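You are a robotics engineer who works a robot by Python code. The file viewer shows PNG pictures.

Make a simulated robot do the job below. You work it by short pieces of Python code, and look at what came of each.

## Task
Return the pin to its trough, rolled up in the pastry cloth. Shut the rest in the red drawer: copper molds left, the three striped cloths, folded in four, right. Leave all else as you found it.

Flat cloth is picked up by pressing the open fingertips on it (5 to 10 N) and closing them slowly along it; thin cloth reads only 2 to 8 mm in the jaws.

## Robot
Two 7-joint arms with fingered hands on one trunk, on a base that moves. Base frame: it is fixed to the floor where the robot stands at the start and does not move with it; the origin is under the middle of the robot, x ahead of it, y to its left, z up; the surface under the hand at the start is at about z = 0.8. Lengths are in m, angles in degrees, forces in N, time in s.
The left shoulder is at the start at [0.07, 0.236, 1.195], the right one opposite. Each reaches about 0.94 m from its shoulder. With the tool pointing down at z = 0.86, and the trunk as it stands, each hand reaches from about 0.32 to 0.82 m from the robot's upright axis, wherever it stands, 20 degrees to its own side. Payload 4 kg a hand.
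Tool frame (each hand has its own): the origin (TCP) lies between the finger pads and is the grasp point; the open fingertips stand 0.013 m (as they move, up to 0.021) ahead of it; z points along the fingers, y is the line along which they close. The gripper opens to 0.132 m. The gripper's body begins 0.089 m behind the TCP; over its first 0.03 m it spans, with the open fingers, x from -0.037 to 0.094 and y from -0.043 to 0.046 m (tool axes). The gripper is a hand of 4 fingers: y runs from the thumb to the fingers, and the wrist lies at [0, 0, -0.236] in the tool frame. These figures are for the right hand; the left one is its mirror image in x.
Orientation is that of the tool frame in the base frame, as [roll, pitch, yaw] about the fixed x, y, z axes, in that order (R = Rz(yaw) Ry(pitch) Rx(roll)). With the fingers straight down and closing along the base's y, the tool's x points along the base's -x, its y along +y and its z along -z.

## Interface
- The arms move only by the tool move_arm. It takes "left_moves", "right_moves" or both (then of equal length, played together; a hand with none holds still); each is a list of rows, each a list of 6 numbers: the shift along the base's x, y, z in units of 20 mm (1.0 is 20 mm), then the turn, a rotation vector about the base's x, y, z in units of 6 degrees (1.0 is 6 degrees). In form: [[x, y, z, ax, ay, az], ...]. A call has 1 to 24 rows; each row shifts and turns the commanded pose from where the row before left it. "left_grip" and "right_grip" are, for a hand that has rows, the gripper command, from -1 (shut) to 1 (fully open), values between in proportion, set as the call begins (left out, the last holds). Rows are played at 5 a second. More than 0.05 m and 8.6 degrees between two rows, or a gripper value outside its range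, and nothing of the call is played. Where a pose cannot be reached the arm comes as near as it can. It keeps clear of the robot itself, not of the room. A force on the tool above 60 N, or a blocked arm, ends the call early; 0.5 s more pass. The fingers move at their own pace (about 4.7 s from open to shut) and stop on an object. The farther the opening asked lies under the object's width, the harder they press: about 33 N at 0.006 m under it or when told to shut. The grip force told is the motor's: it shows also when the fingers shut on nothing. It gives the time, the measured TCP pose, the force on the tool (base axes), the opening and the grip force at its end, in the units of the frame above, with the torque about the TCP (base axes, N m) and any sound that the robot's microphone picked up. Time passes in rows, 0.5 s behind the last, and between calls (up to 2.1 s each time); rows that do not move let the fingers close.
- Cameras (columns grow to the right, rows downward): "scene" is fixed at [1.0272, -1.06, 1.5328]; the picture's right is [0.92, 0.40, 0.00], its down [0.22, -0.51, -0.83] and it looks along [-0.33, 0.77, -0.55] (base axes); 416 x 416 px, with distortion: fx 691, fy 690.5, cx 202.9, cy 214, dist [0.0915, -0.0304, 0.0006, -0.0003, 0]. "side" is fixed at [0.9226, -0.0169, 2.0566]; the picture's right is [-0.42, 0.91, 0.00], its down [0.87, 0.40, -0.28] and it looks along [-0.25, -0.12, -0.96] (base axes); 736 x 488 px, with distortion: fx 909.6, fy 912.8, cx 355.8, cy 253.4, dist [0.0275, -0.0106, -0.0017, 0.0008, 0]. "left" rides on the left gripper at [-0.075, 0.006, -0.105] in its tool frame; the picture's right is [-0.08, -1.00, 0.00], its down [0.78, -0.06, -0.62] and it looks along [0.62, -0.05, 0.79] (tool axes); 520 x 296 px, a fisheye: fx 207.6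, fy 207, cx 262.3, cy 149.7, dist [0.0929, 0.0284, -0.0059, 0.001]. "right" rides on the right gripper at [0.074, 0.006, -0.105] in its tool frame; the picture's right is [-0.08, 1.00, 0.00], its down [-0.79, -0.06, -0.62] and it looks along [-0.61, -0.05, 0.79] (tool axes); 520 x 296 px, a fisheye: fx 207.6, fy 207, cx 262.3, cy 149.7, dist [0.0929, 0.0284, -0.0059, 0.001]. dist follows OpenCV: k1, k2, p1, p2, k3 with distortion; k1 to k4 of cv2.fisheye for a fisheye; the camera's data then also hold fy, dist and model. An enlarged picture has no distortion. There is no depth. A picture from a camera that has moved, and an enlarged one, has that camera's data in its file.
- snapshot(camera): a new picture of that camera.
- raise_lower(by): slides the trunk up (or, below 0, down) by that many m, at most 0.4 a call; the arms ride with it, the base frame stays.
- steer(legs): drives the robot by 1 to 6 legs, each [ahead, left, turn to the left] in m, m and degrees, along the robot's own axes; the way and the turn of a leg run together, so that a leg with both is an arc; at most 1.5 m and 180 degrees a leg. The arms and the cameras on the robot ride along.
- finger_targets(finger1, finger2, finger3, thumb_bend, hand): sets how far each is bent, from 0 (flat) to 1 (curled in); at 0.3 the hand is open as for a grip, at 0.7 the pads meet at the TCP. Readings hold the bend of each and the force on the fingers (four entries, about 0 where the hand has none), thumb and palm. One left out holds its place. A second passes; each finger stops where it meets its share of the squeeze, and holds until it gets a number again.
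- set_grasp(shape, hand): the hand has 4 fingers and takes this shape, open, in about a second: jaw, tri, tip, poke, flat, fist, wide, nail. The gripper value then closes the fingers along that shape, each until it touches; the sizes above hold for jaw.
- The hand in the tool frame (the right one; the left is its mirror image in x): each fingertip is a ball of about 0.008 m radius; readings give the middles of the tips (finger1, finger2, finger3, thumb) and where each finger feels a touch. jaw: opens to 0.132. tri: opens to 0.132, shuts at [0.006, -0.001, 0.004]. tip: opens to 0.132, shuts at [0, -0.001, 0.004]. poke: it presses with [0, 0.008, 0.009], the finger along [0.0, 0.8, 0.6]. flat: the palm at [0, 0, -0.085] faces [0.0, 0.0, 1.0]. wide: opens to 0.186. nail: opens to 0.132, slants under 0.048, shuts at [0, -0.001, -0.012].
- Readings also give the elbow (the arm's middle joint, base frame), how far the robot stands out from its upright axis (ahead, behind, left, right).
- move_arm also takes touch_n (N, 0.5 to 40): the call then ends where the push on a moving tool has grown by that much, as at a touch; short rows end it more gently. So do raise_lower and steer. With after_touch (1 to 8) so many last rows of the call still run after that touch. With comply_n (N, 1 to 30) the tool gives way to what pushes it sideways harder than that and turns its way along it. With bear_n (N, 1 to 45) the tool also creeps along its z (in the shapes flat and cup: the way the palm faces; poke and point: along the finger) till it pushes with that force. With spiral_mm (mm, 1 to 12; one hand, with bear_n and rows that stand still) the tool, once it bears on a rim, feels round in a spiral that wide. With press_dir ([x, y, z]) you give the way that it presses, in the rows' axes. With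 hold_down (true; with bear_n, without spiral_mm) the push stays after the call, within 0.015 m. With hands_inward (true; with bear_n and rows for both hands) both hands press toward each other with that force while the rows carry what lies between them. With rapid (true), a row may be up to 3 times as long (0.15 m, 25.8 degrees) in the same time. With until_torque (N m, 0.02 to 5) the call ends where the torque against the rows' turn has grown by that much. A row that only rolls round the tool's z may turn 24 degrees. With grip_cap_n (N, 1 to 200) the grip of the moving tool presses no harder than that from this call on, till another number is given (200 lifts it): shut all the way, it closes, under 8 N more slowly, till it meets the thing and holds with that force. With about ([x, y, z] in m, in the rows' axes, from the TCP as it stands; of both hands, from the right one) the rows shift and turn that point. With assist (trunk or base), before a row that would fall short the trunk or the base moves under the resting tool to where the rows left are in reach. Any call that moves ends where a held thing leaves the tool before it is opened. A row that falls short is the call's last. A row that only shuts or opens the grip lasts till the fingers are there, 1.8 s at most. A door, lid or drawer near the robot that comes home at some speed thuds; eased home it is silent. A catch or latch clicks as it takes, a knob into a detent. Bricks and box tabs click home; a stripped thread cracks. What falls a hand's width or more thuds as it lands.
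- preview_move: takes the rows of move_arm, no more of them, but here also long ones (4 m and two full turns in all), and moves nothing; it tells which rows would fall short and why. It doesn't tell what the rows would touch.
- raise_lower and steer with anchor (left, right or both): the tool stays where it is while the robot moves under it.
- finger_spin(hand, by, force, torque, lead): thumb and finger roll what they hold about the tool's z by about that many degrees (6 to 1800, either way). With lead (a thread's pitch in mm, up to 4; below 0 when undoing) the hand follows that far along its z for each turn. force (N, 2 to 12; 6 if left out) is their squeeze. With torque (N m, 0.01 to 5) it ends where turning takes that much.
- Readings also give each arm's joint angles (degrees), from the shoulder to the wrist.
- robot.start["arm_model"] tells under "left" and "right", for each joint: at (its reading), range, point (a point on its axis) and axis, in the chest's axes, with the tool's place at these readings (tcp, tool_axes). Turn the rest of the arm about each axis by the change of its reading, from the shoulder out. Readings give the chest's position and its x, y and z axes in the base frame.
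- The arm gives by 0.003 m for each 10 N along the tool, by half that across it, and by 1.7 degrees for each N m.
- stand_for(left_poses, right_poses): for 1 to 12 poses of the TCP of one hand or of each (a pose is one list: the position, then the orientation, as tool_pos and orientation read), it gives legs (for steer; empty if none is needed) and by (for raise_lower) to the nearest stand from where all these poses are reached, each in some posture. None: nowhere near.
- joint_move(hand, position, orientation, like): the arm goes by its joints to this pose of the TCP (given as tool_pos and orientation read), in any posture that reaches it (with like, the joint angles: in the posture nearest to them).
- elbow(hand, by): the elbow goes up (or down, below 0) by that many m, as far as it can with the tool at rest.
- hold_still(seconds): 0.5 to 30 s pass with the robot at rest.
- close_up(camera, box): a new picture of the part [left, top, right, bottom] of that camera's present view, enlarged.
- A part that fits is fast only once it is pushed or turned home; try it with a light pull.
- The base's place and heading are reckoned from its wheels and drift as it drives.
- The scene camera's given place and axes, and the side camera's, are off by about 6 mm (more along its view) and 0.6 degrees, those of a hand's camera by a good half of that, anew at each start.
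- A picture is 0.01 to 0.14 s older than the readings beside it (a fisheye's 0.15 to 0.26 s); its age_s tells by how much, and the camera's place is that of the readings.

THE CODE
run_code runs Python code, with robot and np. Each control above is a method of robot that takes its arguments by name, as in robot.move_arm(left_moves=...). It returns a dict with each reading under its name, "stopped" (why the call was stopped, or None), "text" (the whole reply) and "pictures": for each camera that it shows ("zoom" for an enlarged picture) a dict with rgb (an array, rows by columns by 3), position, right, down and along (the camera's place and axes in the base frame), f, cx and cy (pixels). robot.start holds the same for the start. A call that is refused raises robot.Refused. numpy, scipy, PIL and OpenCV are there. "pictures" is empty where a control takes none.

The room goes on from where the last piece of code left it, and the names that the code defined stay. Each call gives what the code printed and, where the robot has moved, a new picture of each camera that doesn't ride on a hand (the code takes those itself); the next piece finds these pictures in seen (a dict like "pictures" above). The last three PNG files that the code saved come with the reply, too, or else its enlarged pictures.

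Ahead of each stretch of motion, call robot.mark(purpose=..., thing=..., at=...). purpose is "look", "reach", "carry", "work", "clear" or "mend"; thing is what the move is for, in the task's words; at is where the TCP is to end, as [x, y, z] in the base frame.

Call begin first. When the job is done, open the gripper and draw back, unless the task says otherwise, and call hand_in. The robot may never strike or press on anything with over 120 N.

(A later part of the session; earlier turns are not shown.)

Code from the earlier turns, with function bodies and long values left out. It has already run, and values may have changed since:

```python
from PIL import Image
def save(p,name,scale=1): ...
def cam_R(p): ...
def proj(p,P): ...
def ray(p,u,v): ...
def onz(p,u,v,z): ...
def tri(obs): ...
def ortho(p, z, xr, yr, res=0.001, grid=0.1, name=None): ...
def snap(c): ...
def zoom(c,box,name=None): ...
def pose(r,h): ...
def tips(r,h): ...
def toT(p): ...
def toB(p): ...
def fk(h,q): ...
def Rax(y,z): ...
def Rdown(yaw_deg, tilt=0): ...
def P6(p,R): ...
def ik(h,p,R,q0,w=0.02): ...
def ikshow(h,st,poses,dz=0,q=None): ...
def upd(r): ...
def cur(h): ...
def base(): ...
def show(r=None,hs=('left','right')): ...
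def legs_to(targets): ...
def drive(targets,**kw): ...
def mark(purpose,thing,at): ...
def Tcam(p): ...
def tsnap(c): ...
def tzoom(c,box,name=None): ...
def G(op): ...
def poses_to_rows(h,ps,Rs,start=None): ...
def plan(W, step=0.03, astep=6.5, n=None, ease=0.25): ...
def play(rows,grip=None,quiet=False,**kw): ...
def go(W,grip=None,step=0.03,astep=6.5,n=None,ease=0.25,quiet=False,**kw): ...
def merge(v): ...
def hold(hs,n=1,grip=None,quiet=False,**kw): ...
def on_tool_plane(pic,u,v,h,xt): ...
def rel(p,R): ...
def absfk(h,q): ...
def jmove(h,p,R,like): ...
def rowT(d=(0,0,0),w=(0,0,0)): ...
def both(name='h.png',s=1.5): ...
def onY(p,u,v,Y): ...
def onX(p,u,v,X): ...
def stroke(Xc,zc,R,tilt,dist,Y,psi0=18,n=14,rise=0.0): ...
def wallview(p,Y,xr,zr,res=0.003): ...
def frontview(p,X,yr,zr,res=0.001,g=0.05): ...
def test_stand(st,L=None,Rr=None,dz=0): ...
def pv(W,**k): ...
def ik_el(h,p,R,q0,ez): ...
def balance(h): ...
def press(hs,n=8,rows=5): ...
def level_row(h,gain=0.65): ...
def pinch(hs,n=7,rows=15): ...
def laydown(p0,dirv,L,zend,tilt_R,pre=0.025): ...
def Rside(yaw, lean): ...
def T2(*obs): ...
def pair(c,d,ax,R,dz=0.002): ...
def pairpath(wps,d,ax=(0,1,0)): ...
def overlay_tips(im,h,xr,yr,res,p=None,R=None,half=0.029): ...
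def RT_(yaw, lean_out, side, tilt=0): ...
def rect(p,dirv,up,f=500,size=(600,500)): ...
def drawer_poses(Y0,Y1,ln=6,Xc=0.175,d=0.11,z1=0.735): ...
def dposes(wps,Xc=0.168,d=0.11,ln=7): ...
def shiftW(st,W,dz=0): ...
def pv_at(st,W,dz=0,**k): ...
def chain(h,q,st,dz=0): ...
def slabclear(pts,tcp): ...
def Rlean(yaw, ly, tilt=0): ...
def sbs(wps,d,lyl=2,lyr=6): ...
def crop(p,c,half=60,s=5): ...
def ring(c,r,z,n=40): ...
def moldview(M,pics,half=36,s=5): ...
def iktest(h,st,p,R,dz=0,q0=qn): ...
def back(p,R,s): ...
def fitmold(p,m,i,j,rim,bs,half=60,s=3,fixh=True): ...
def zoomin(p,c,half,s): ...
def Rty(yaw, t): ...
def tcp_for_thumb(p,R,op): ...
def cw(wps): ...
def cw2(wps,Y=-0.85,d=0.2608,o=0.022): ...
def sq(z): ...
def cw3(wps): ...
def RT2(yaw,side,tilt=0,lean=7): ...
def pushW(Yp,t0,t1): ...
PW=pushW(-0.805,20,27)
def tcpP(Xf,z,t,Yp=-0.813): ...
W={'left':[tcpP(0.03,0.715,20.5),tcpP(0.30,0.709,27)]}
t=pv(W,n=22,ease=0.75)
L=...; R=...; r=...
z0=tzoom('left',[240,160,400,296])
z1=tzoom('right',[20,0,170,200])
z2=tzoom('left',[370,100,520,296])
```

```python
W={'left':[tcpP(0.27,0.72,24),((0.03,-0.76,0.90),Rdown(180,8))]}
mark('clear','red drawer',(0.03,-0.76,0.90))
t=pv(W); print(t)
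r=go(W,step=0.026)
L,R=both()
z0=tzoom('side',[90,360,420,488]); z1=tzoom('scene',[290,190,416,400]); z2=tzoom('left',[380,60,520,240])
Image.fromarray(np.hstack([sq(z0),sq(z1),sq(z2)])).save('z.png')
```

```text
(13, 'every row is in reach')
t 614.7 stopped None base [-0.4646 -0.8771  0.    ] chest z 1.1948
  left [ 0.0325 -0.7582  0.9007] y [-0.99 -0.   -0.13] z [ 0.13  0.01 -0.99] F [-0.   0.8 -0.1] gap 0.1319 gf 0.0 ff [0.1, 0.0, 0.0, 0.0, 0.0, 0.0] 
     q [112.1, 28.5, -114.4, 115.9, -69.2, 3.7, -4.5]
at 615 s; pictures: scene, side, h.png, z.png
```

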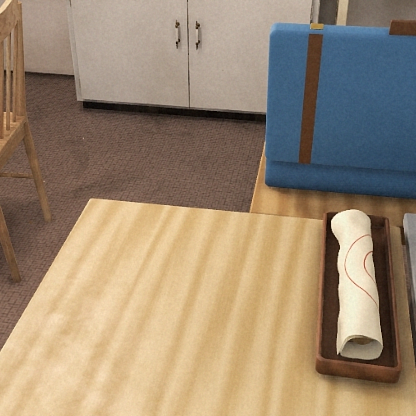

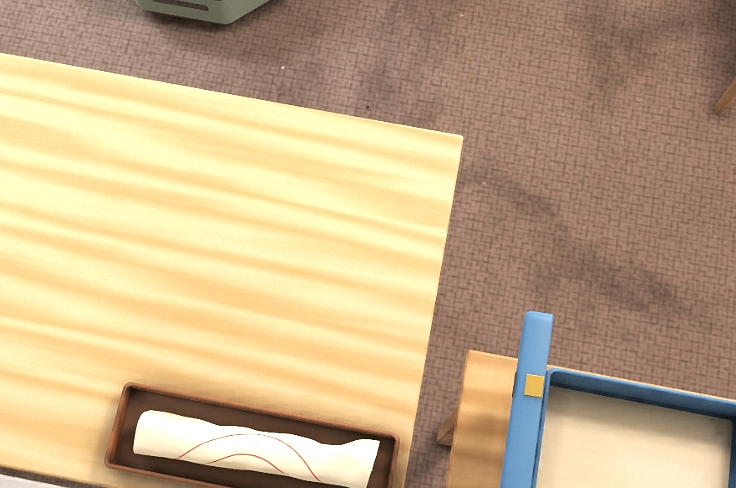

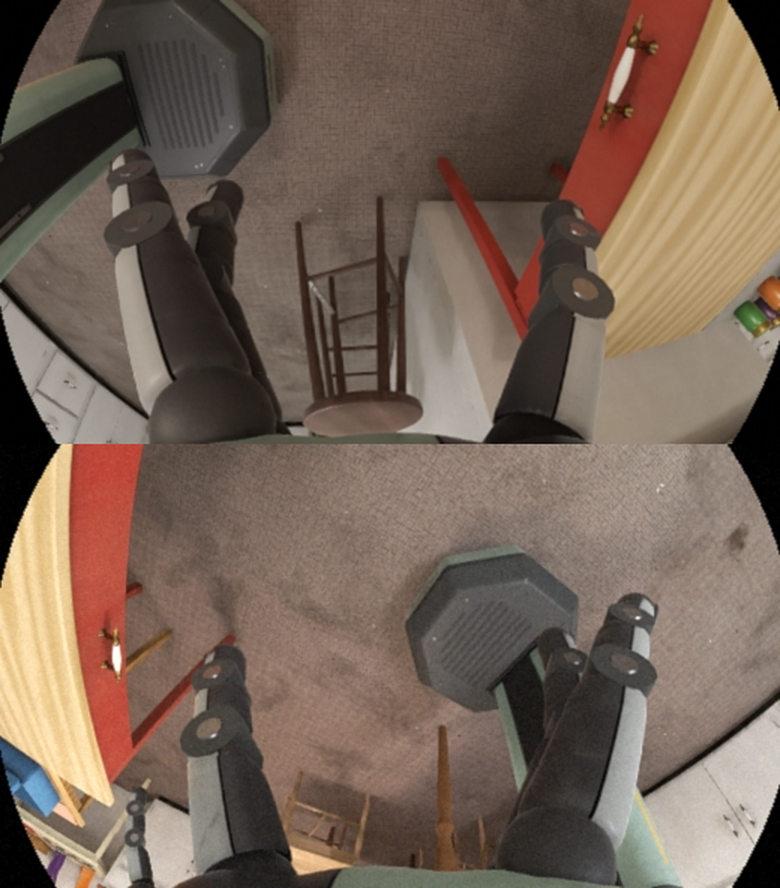

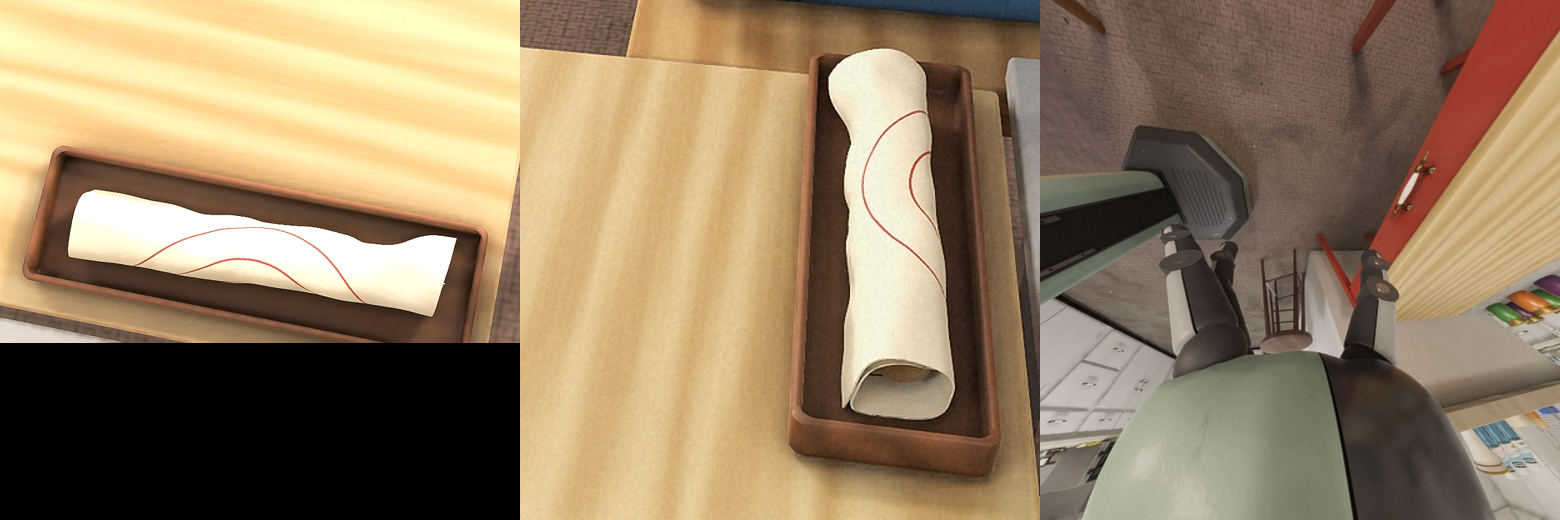

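```python
zl_=tzoom('left',[385,0,465,100]); zr_=tzoom('right',[35,100,115,180]); ze_=tzoom('right',[30,0,130,60])
Image.fromarray(np.hstack([sq(zl_),sq(zr_)])).save('z.png')
print('posts',tri([(L,627/1.5,111/1.5),(R,104/1.5,(635-444)/1.5)]),tri([(L,653/1.5,47/1.5),(R,107/1.5,(672-444)/1.5)]))
print('bar',tri([(L,621/1.5,75/1.5),(R,117/1.5,(657-444)/1.5)]))
a=ortho(L,0.717,(0.22,0.45),(-0.82,-0.6),res=0.0005,grid=0.02); b=ortho(L,0.77,(0.22,0.45),(-0.82,-0.6),res=0.0005,grid=0.02)
Image.fromarray(np.hstack([a,b])).save('o.png')
```

```text
posts (array([ 0.3284, -0.7436,  0.7193]), [0.004299407270102643, 0.0042993997854865185]) (array([ 0.3187, -0.6682,  0.7294]), [0.005017149899927325, 0.00501695820966086])
bar (array([ 0.3034, -0.7061,  0.7159]), [0.0033363576253286633, 0.003336397452222393])
at 615 s; pictures: z.png, o.png
```

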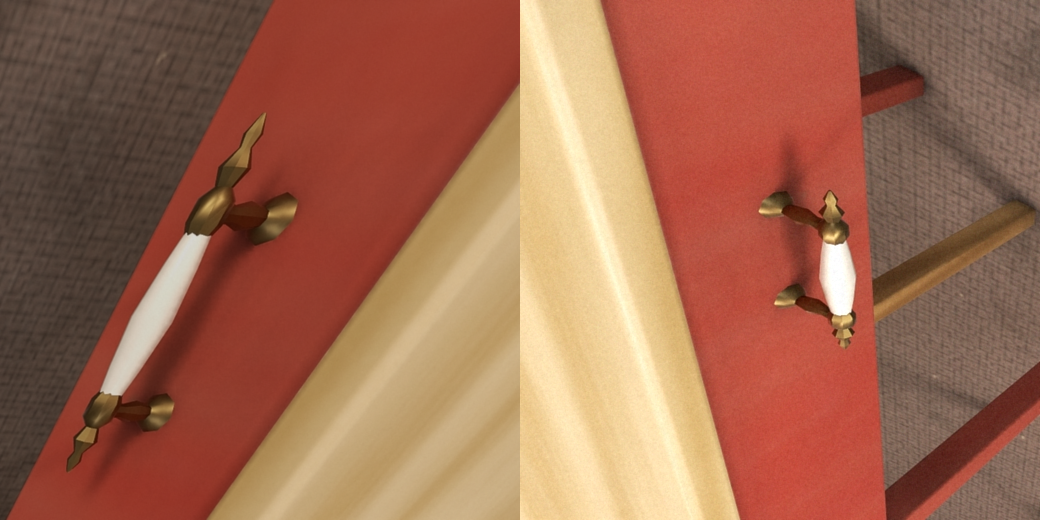

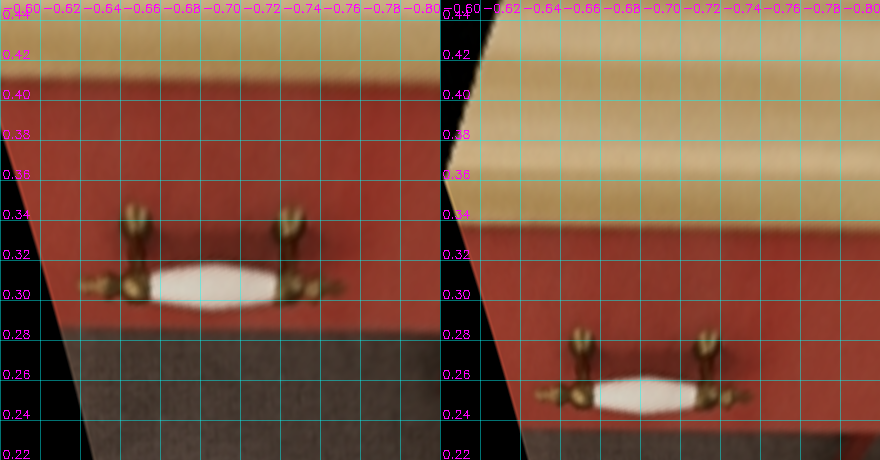

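Request:
hand_in()

```text
Handed in.
```

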